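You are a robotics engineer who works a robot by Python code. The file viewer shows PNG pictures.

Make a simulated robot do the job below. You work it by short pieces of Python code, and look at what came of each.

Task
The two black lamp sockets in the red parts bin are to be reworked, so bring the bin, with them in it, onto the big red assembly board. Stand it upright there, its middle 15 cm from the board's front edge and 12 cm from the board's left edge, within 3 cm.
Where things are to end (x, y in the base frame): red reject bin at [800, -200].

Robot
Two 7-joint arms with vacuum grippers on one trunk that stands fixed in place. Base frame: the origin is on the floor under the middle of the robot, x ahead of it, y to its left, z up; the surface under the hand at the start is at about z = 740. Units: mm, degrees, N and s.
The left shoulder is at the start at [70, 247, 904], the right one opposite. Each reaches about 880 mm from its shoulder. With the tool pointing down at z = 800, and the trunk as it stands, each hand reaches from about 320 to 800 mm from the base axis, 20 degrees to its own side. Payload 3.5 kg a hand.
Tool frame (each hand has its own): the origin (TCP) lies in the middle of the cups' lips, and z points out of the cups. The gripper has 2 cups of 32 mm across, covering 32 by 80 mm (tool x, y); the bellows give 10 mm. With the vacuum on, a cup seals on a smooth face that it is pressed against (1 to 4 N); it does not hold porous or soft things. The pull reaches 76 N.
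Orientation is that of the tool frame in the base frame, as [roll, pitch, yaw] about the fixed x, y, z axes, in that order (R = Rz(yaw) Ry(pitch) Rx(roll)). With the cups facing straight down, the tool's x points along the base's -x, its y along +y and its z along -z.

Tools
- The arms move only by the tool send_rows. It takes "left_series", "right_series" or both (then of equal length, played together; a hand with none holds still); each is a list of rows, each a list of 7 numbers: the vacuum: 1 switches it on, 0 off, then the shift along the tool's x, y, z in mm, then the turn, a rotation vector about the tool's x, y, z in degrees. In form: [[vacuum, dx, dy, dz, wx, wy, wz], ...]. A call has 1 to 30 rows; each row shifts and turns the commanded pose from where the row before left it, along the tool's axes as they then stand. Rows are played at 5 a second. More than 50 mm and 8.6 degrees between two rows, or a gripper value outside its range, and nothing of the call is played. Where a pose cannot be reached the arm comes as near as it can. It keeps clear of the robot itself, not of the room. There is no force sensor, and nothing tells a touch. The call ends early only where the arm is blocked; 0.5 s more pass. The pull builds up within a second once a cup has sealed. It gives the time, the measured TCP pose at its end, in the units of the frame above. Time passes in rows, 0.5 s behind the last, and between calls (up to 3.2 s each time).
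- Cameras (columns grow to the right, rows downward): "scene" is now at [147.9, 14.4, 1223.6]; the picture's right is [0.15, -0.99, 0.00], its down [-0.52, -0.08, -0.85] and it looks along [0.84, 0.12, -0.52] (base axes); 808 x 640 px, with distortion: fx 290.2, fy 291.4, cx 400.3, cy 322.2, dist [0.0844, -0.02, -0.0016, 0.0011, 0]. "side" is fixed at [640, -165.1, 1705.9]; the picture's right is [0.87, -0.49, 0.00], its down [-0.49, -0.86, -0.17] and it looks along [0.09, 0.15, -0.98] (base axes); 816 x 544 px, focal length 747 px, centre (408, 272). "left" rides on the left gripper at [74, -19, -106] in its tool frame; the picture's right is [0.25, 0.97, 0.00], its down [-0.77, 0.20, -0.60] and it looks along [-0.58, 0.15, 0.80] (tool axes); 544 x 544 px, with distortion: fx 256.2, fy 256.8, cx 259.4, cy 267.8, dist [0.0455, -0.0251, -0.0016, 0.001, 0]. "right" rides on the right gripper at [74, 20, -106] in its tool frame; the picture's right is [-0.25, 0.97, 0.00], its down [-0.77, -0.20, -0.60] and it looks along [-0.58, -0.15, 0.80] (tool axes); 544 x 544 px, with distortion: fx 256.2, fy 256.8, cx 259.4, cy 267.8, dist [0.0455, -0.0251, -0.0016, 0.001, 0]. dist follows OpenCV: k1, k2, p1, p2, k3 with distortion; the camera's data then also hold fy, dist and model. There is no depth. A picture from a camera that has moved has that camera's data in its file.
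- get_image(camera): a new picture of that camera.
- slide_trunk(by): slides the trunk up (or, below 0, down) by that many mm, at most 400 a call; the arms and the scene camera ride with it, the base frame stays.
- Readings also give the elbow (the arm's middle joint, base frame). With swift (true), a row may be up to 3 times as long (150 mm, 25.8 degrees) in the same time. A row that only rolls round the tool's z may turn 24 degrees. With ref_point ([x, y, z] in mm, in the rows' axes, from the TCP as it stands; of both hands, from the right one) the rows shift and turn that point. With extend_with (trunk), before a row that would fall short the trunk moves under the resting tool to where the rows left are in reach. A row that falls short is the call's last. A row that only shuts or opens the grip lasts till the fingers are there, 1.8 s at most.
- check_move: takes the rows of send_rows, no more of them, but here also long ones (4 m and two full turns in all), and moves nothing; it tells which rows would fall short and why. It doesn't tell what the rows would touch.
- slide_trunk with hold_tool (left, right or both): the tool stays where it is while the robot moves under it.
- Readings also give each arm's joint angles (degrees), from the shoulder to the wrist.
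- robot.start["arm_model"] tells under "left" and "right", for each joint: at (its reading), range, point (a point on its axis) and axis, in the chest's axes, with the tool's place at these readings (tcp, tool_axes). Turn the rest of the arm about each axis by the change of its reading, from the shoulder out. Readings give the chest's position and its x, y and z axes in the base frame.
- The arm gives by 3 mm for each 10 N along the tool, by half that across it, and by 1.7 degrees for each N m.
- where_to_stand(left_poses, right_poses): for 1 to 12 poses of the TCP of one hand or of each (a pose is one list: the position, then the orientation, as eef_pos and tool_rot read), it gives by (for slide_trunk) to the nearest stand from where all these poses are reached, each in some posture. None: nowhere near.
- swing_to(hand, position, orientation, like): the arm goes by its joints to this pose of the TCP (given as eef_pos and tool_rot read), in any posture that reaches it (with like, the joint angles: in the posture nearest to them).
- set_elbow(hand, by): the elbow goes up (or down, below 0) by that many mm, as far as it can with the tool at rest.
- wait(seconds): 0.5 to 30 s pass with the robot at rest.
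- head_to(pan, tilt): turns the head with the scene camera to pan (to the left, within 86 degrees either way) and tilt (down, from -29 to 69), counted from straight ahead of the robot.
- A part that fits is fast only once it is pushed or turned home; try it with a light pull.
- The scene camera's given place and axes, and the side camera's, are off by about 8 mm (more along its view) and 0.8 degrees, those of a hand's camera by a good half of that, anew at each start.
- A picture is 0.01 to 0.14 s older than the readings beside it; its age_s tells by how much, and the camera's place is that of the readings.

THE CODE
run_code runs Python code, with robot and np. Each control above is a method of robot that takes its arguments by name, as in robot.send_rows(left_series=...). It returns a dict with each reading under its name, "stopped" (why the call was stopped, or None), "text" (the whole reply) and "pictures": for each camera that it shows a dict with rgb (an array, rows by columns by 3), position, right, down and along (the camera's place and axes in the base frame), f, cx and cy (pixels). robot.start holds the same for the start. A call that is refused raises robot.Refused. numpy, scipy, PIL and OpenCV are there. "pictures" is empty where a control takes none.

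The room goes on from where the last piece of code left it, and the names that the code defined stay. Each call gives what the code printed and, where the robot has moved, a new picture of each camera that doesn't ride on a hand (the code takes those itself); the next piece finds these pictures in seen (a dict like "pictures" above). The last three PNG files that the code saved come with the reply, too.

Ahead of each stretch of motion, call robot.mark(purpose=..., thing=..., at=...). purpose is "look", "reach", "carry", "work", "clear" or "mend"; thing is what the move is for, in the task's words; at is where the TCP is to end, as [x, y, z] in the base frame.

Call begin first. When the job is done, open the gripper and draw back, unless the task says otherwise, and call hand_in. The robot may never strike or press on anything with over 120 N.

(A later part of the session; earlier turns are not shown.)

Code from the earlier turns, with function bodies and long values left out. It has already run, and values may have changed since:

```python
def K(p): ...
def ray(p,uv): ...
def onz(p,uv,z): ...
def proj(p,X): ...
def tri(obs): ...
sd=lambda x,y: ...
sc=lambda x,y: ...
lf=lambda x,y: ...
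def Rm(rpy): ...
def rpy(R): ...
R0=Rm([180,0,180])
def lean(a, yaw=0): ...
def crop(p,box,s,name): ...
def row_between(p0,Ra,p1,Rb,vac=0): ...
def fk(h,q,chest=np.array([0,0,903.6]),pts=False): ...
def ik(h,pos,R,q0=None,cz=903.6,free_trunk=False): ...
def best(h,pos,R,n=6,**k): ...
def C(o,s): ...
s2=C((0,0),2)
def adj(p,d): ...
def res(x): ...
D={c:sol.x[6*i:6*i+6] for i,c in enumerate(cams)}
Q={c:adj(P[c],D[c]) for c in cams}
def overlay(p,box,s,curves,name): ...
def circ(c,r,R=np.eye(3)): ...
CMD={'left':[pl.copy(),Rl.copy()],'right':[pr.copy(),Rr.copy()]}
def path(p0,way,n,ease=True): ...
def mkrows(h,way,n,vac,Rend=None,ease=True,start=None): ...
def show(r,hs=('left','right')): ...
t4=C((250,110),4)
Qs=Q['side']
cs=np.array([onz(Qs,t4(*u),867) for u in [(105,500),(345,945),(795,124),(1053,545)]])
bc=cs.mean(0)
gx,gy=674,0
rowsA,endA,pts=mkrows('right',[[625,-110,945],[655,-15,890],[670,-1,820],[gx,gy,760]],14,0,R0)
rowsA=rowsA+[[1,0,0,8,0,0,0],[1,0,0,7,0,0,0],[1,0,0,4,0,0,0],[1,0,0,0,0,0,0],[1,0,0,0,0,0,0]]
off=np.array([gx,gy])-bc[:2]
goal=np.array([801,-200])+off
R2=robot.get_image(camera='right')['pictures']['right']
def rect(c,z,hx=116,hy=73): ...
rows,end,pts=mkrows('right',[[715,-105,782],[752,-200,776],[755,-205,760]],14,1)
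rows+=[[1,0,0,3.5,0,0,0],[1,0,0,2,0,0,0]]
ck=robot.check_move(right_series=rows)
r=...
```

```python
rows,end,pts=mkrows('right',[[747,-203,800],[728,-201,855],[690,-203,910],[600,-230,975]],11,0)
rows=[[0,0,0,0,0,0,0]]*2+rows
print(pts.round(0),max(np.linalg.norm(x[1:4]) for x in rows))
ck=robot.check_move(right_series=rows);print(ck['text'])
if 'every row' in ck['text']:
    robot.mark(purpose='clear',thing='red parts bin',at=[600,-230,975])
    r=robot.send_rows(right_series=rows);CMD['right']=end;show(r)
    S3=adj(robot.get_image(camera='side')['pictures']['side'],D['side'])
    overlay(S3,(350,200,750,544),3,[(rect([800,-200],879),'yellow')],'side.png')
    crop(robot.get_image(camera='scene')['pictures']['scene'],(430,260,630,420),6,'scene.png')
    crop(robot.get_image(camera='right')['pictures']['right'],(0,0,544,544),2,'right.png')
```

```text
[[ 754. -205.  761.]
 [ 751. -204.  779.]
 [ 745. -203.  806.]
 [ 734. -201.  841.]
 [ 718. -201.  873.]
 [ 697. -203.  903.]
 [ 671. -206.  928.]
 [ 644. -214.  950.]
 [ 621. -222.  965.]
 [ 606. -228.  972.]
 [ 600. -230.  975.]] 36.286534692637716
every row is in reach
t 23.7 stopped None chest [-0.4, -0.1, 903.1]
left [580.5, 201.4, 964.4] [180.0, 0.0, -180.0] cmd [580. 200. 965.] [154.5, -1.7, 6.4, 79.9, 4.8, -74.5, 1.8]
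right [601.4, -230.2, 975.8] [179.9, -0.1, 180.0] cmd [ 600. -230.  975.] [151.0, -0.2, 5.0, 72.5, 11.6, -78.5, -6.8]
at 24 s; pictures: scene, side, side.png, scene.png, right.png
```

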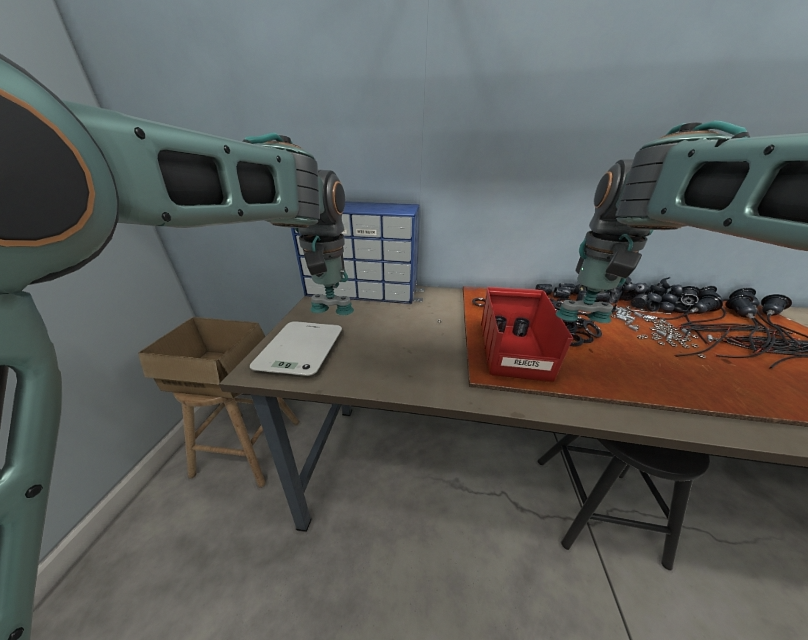

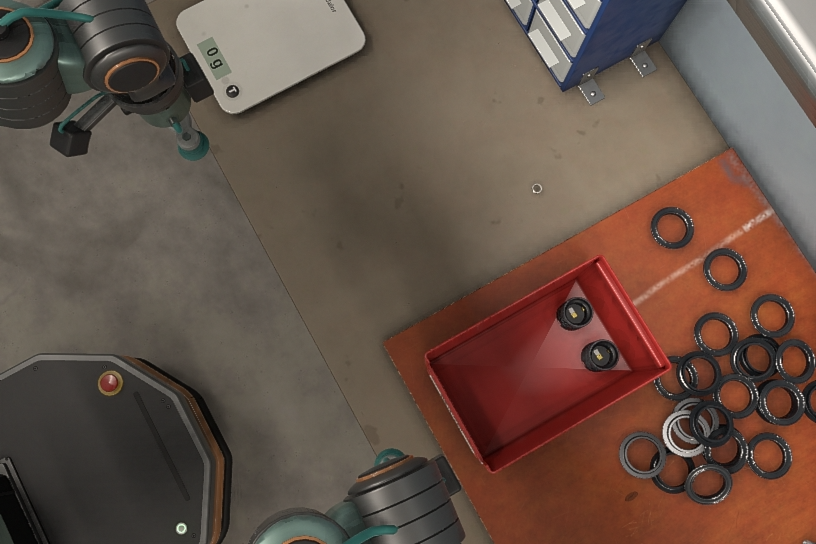

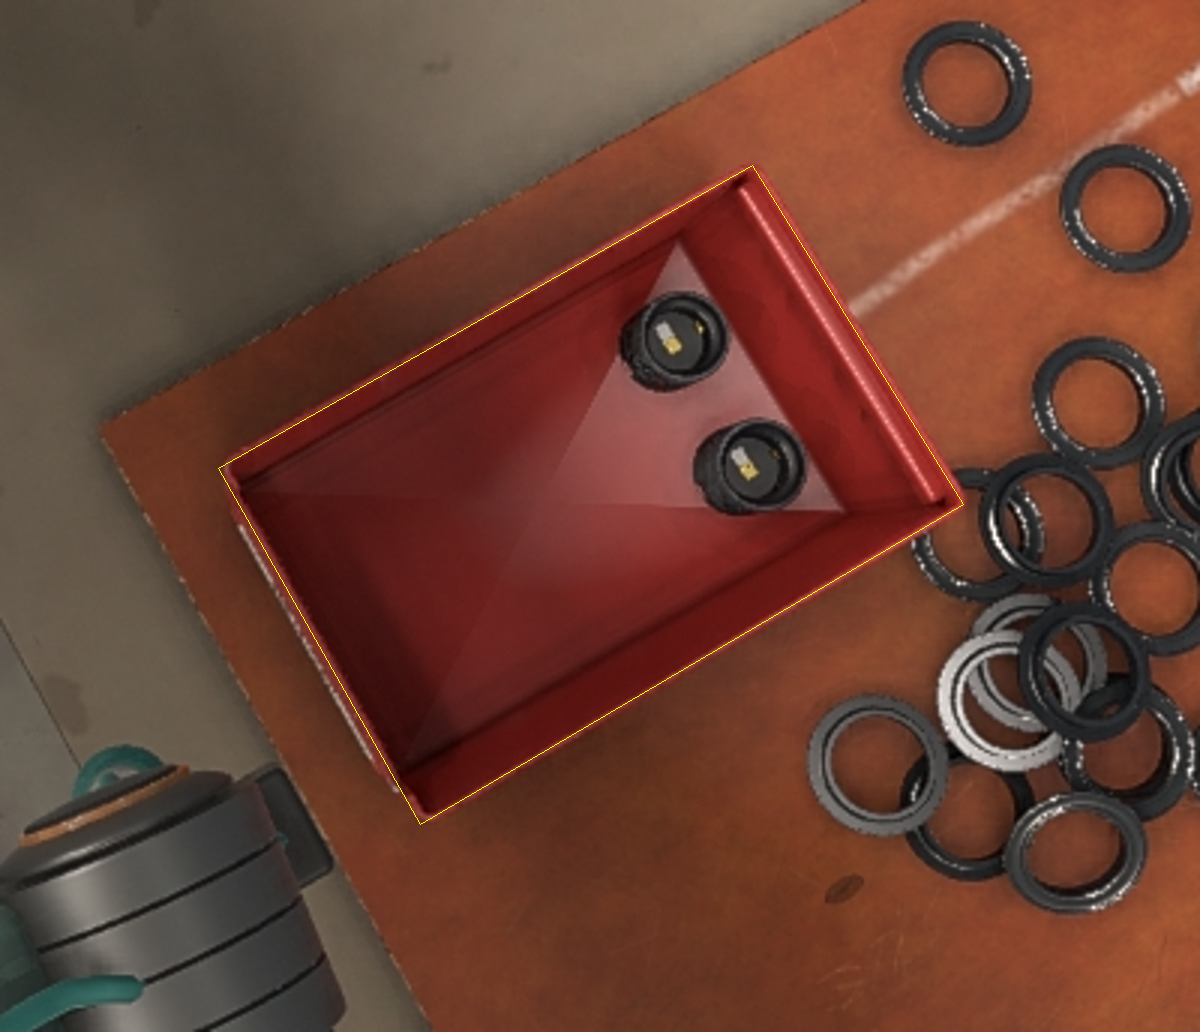

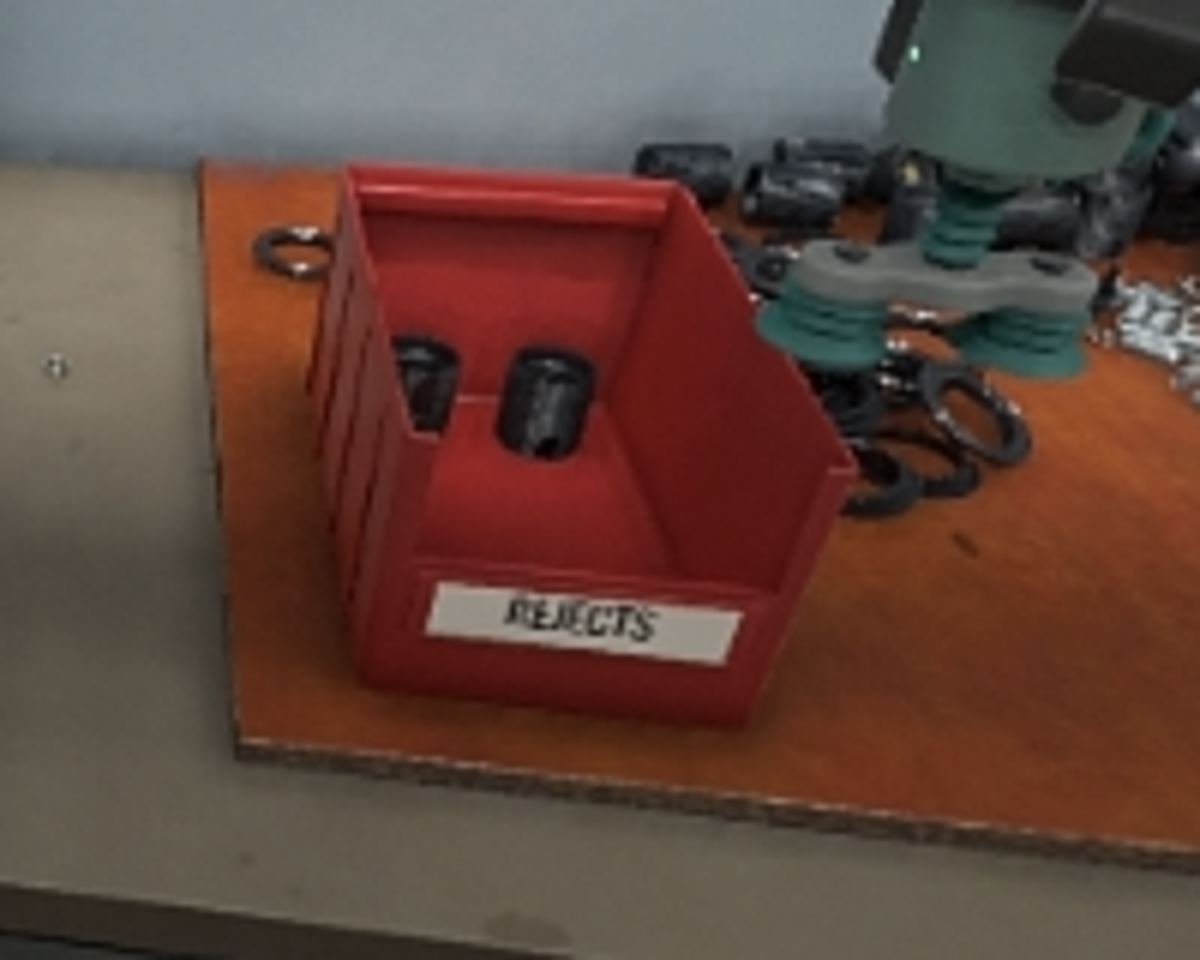

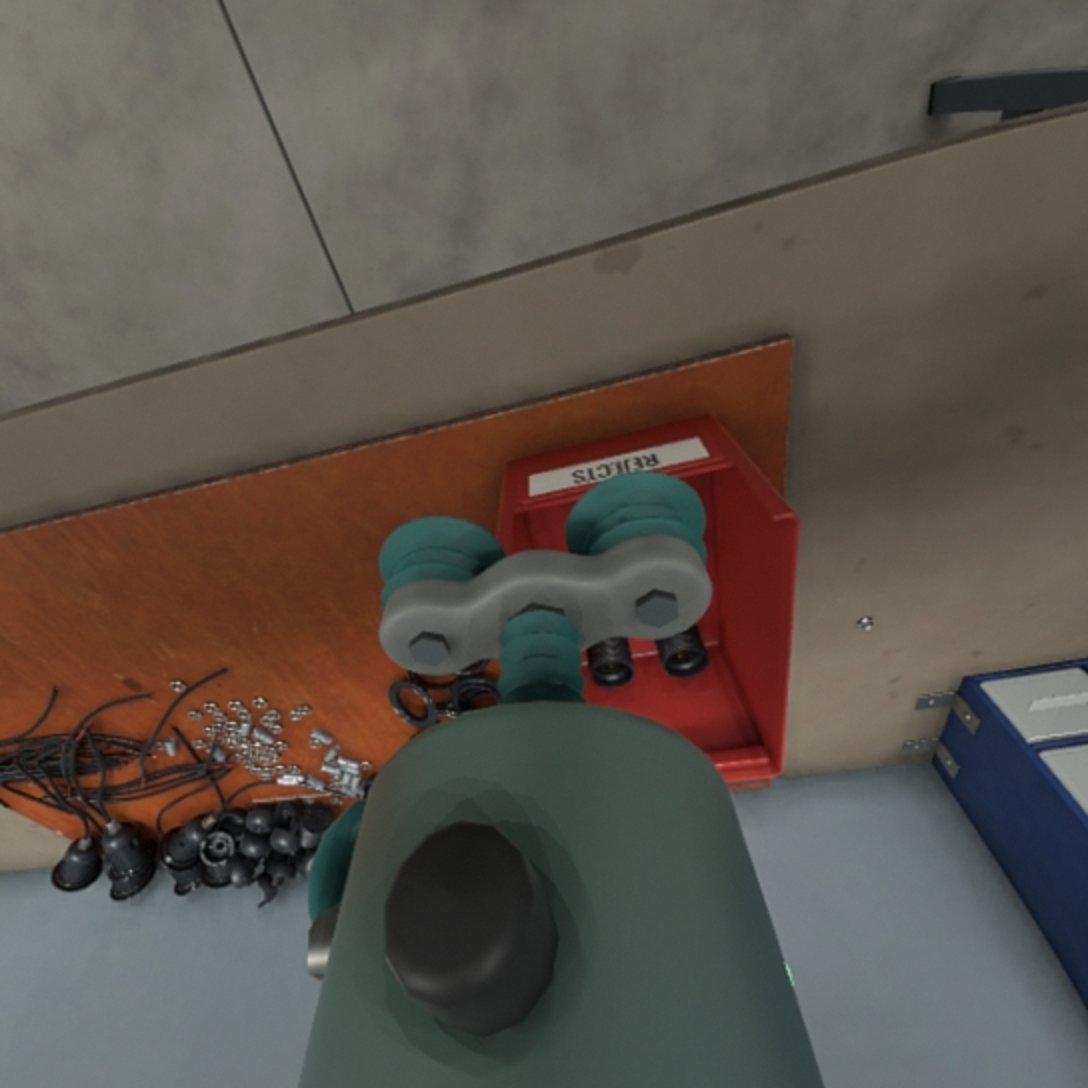

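Request:
hand_in()

```text
Handed in.
```

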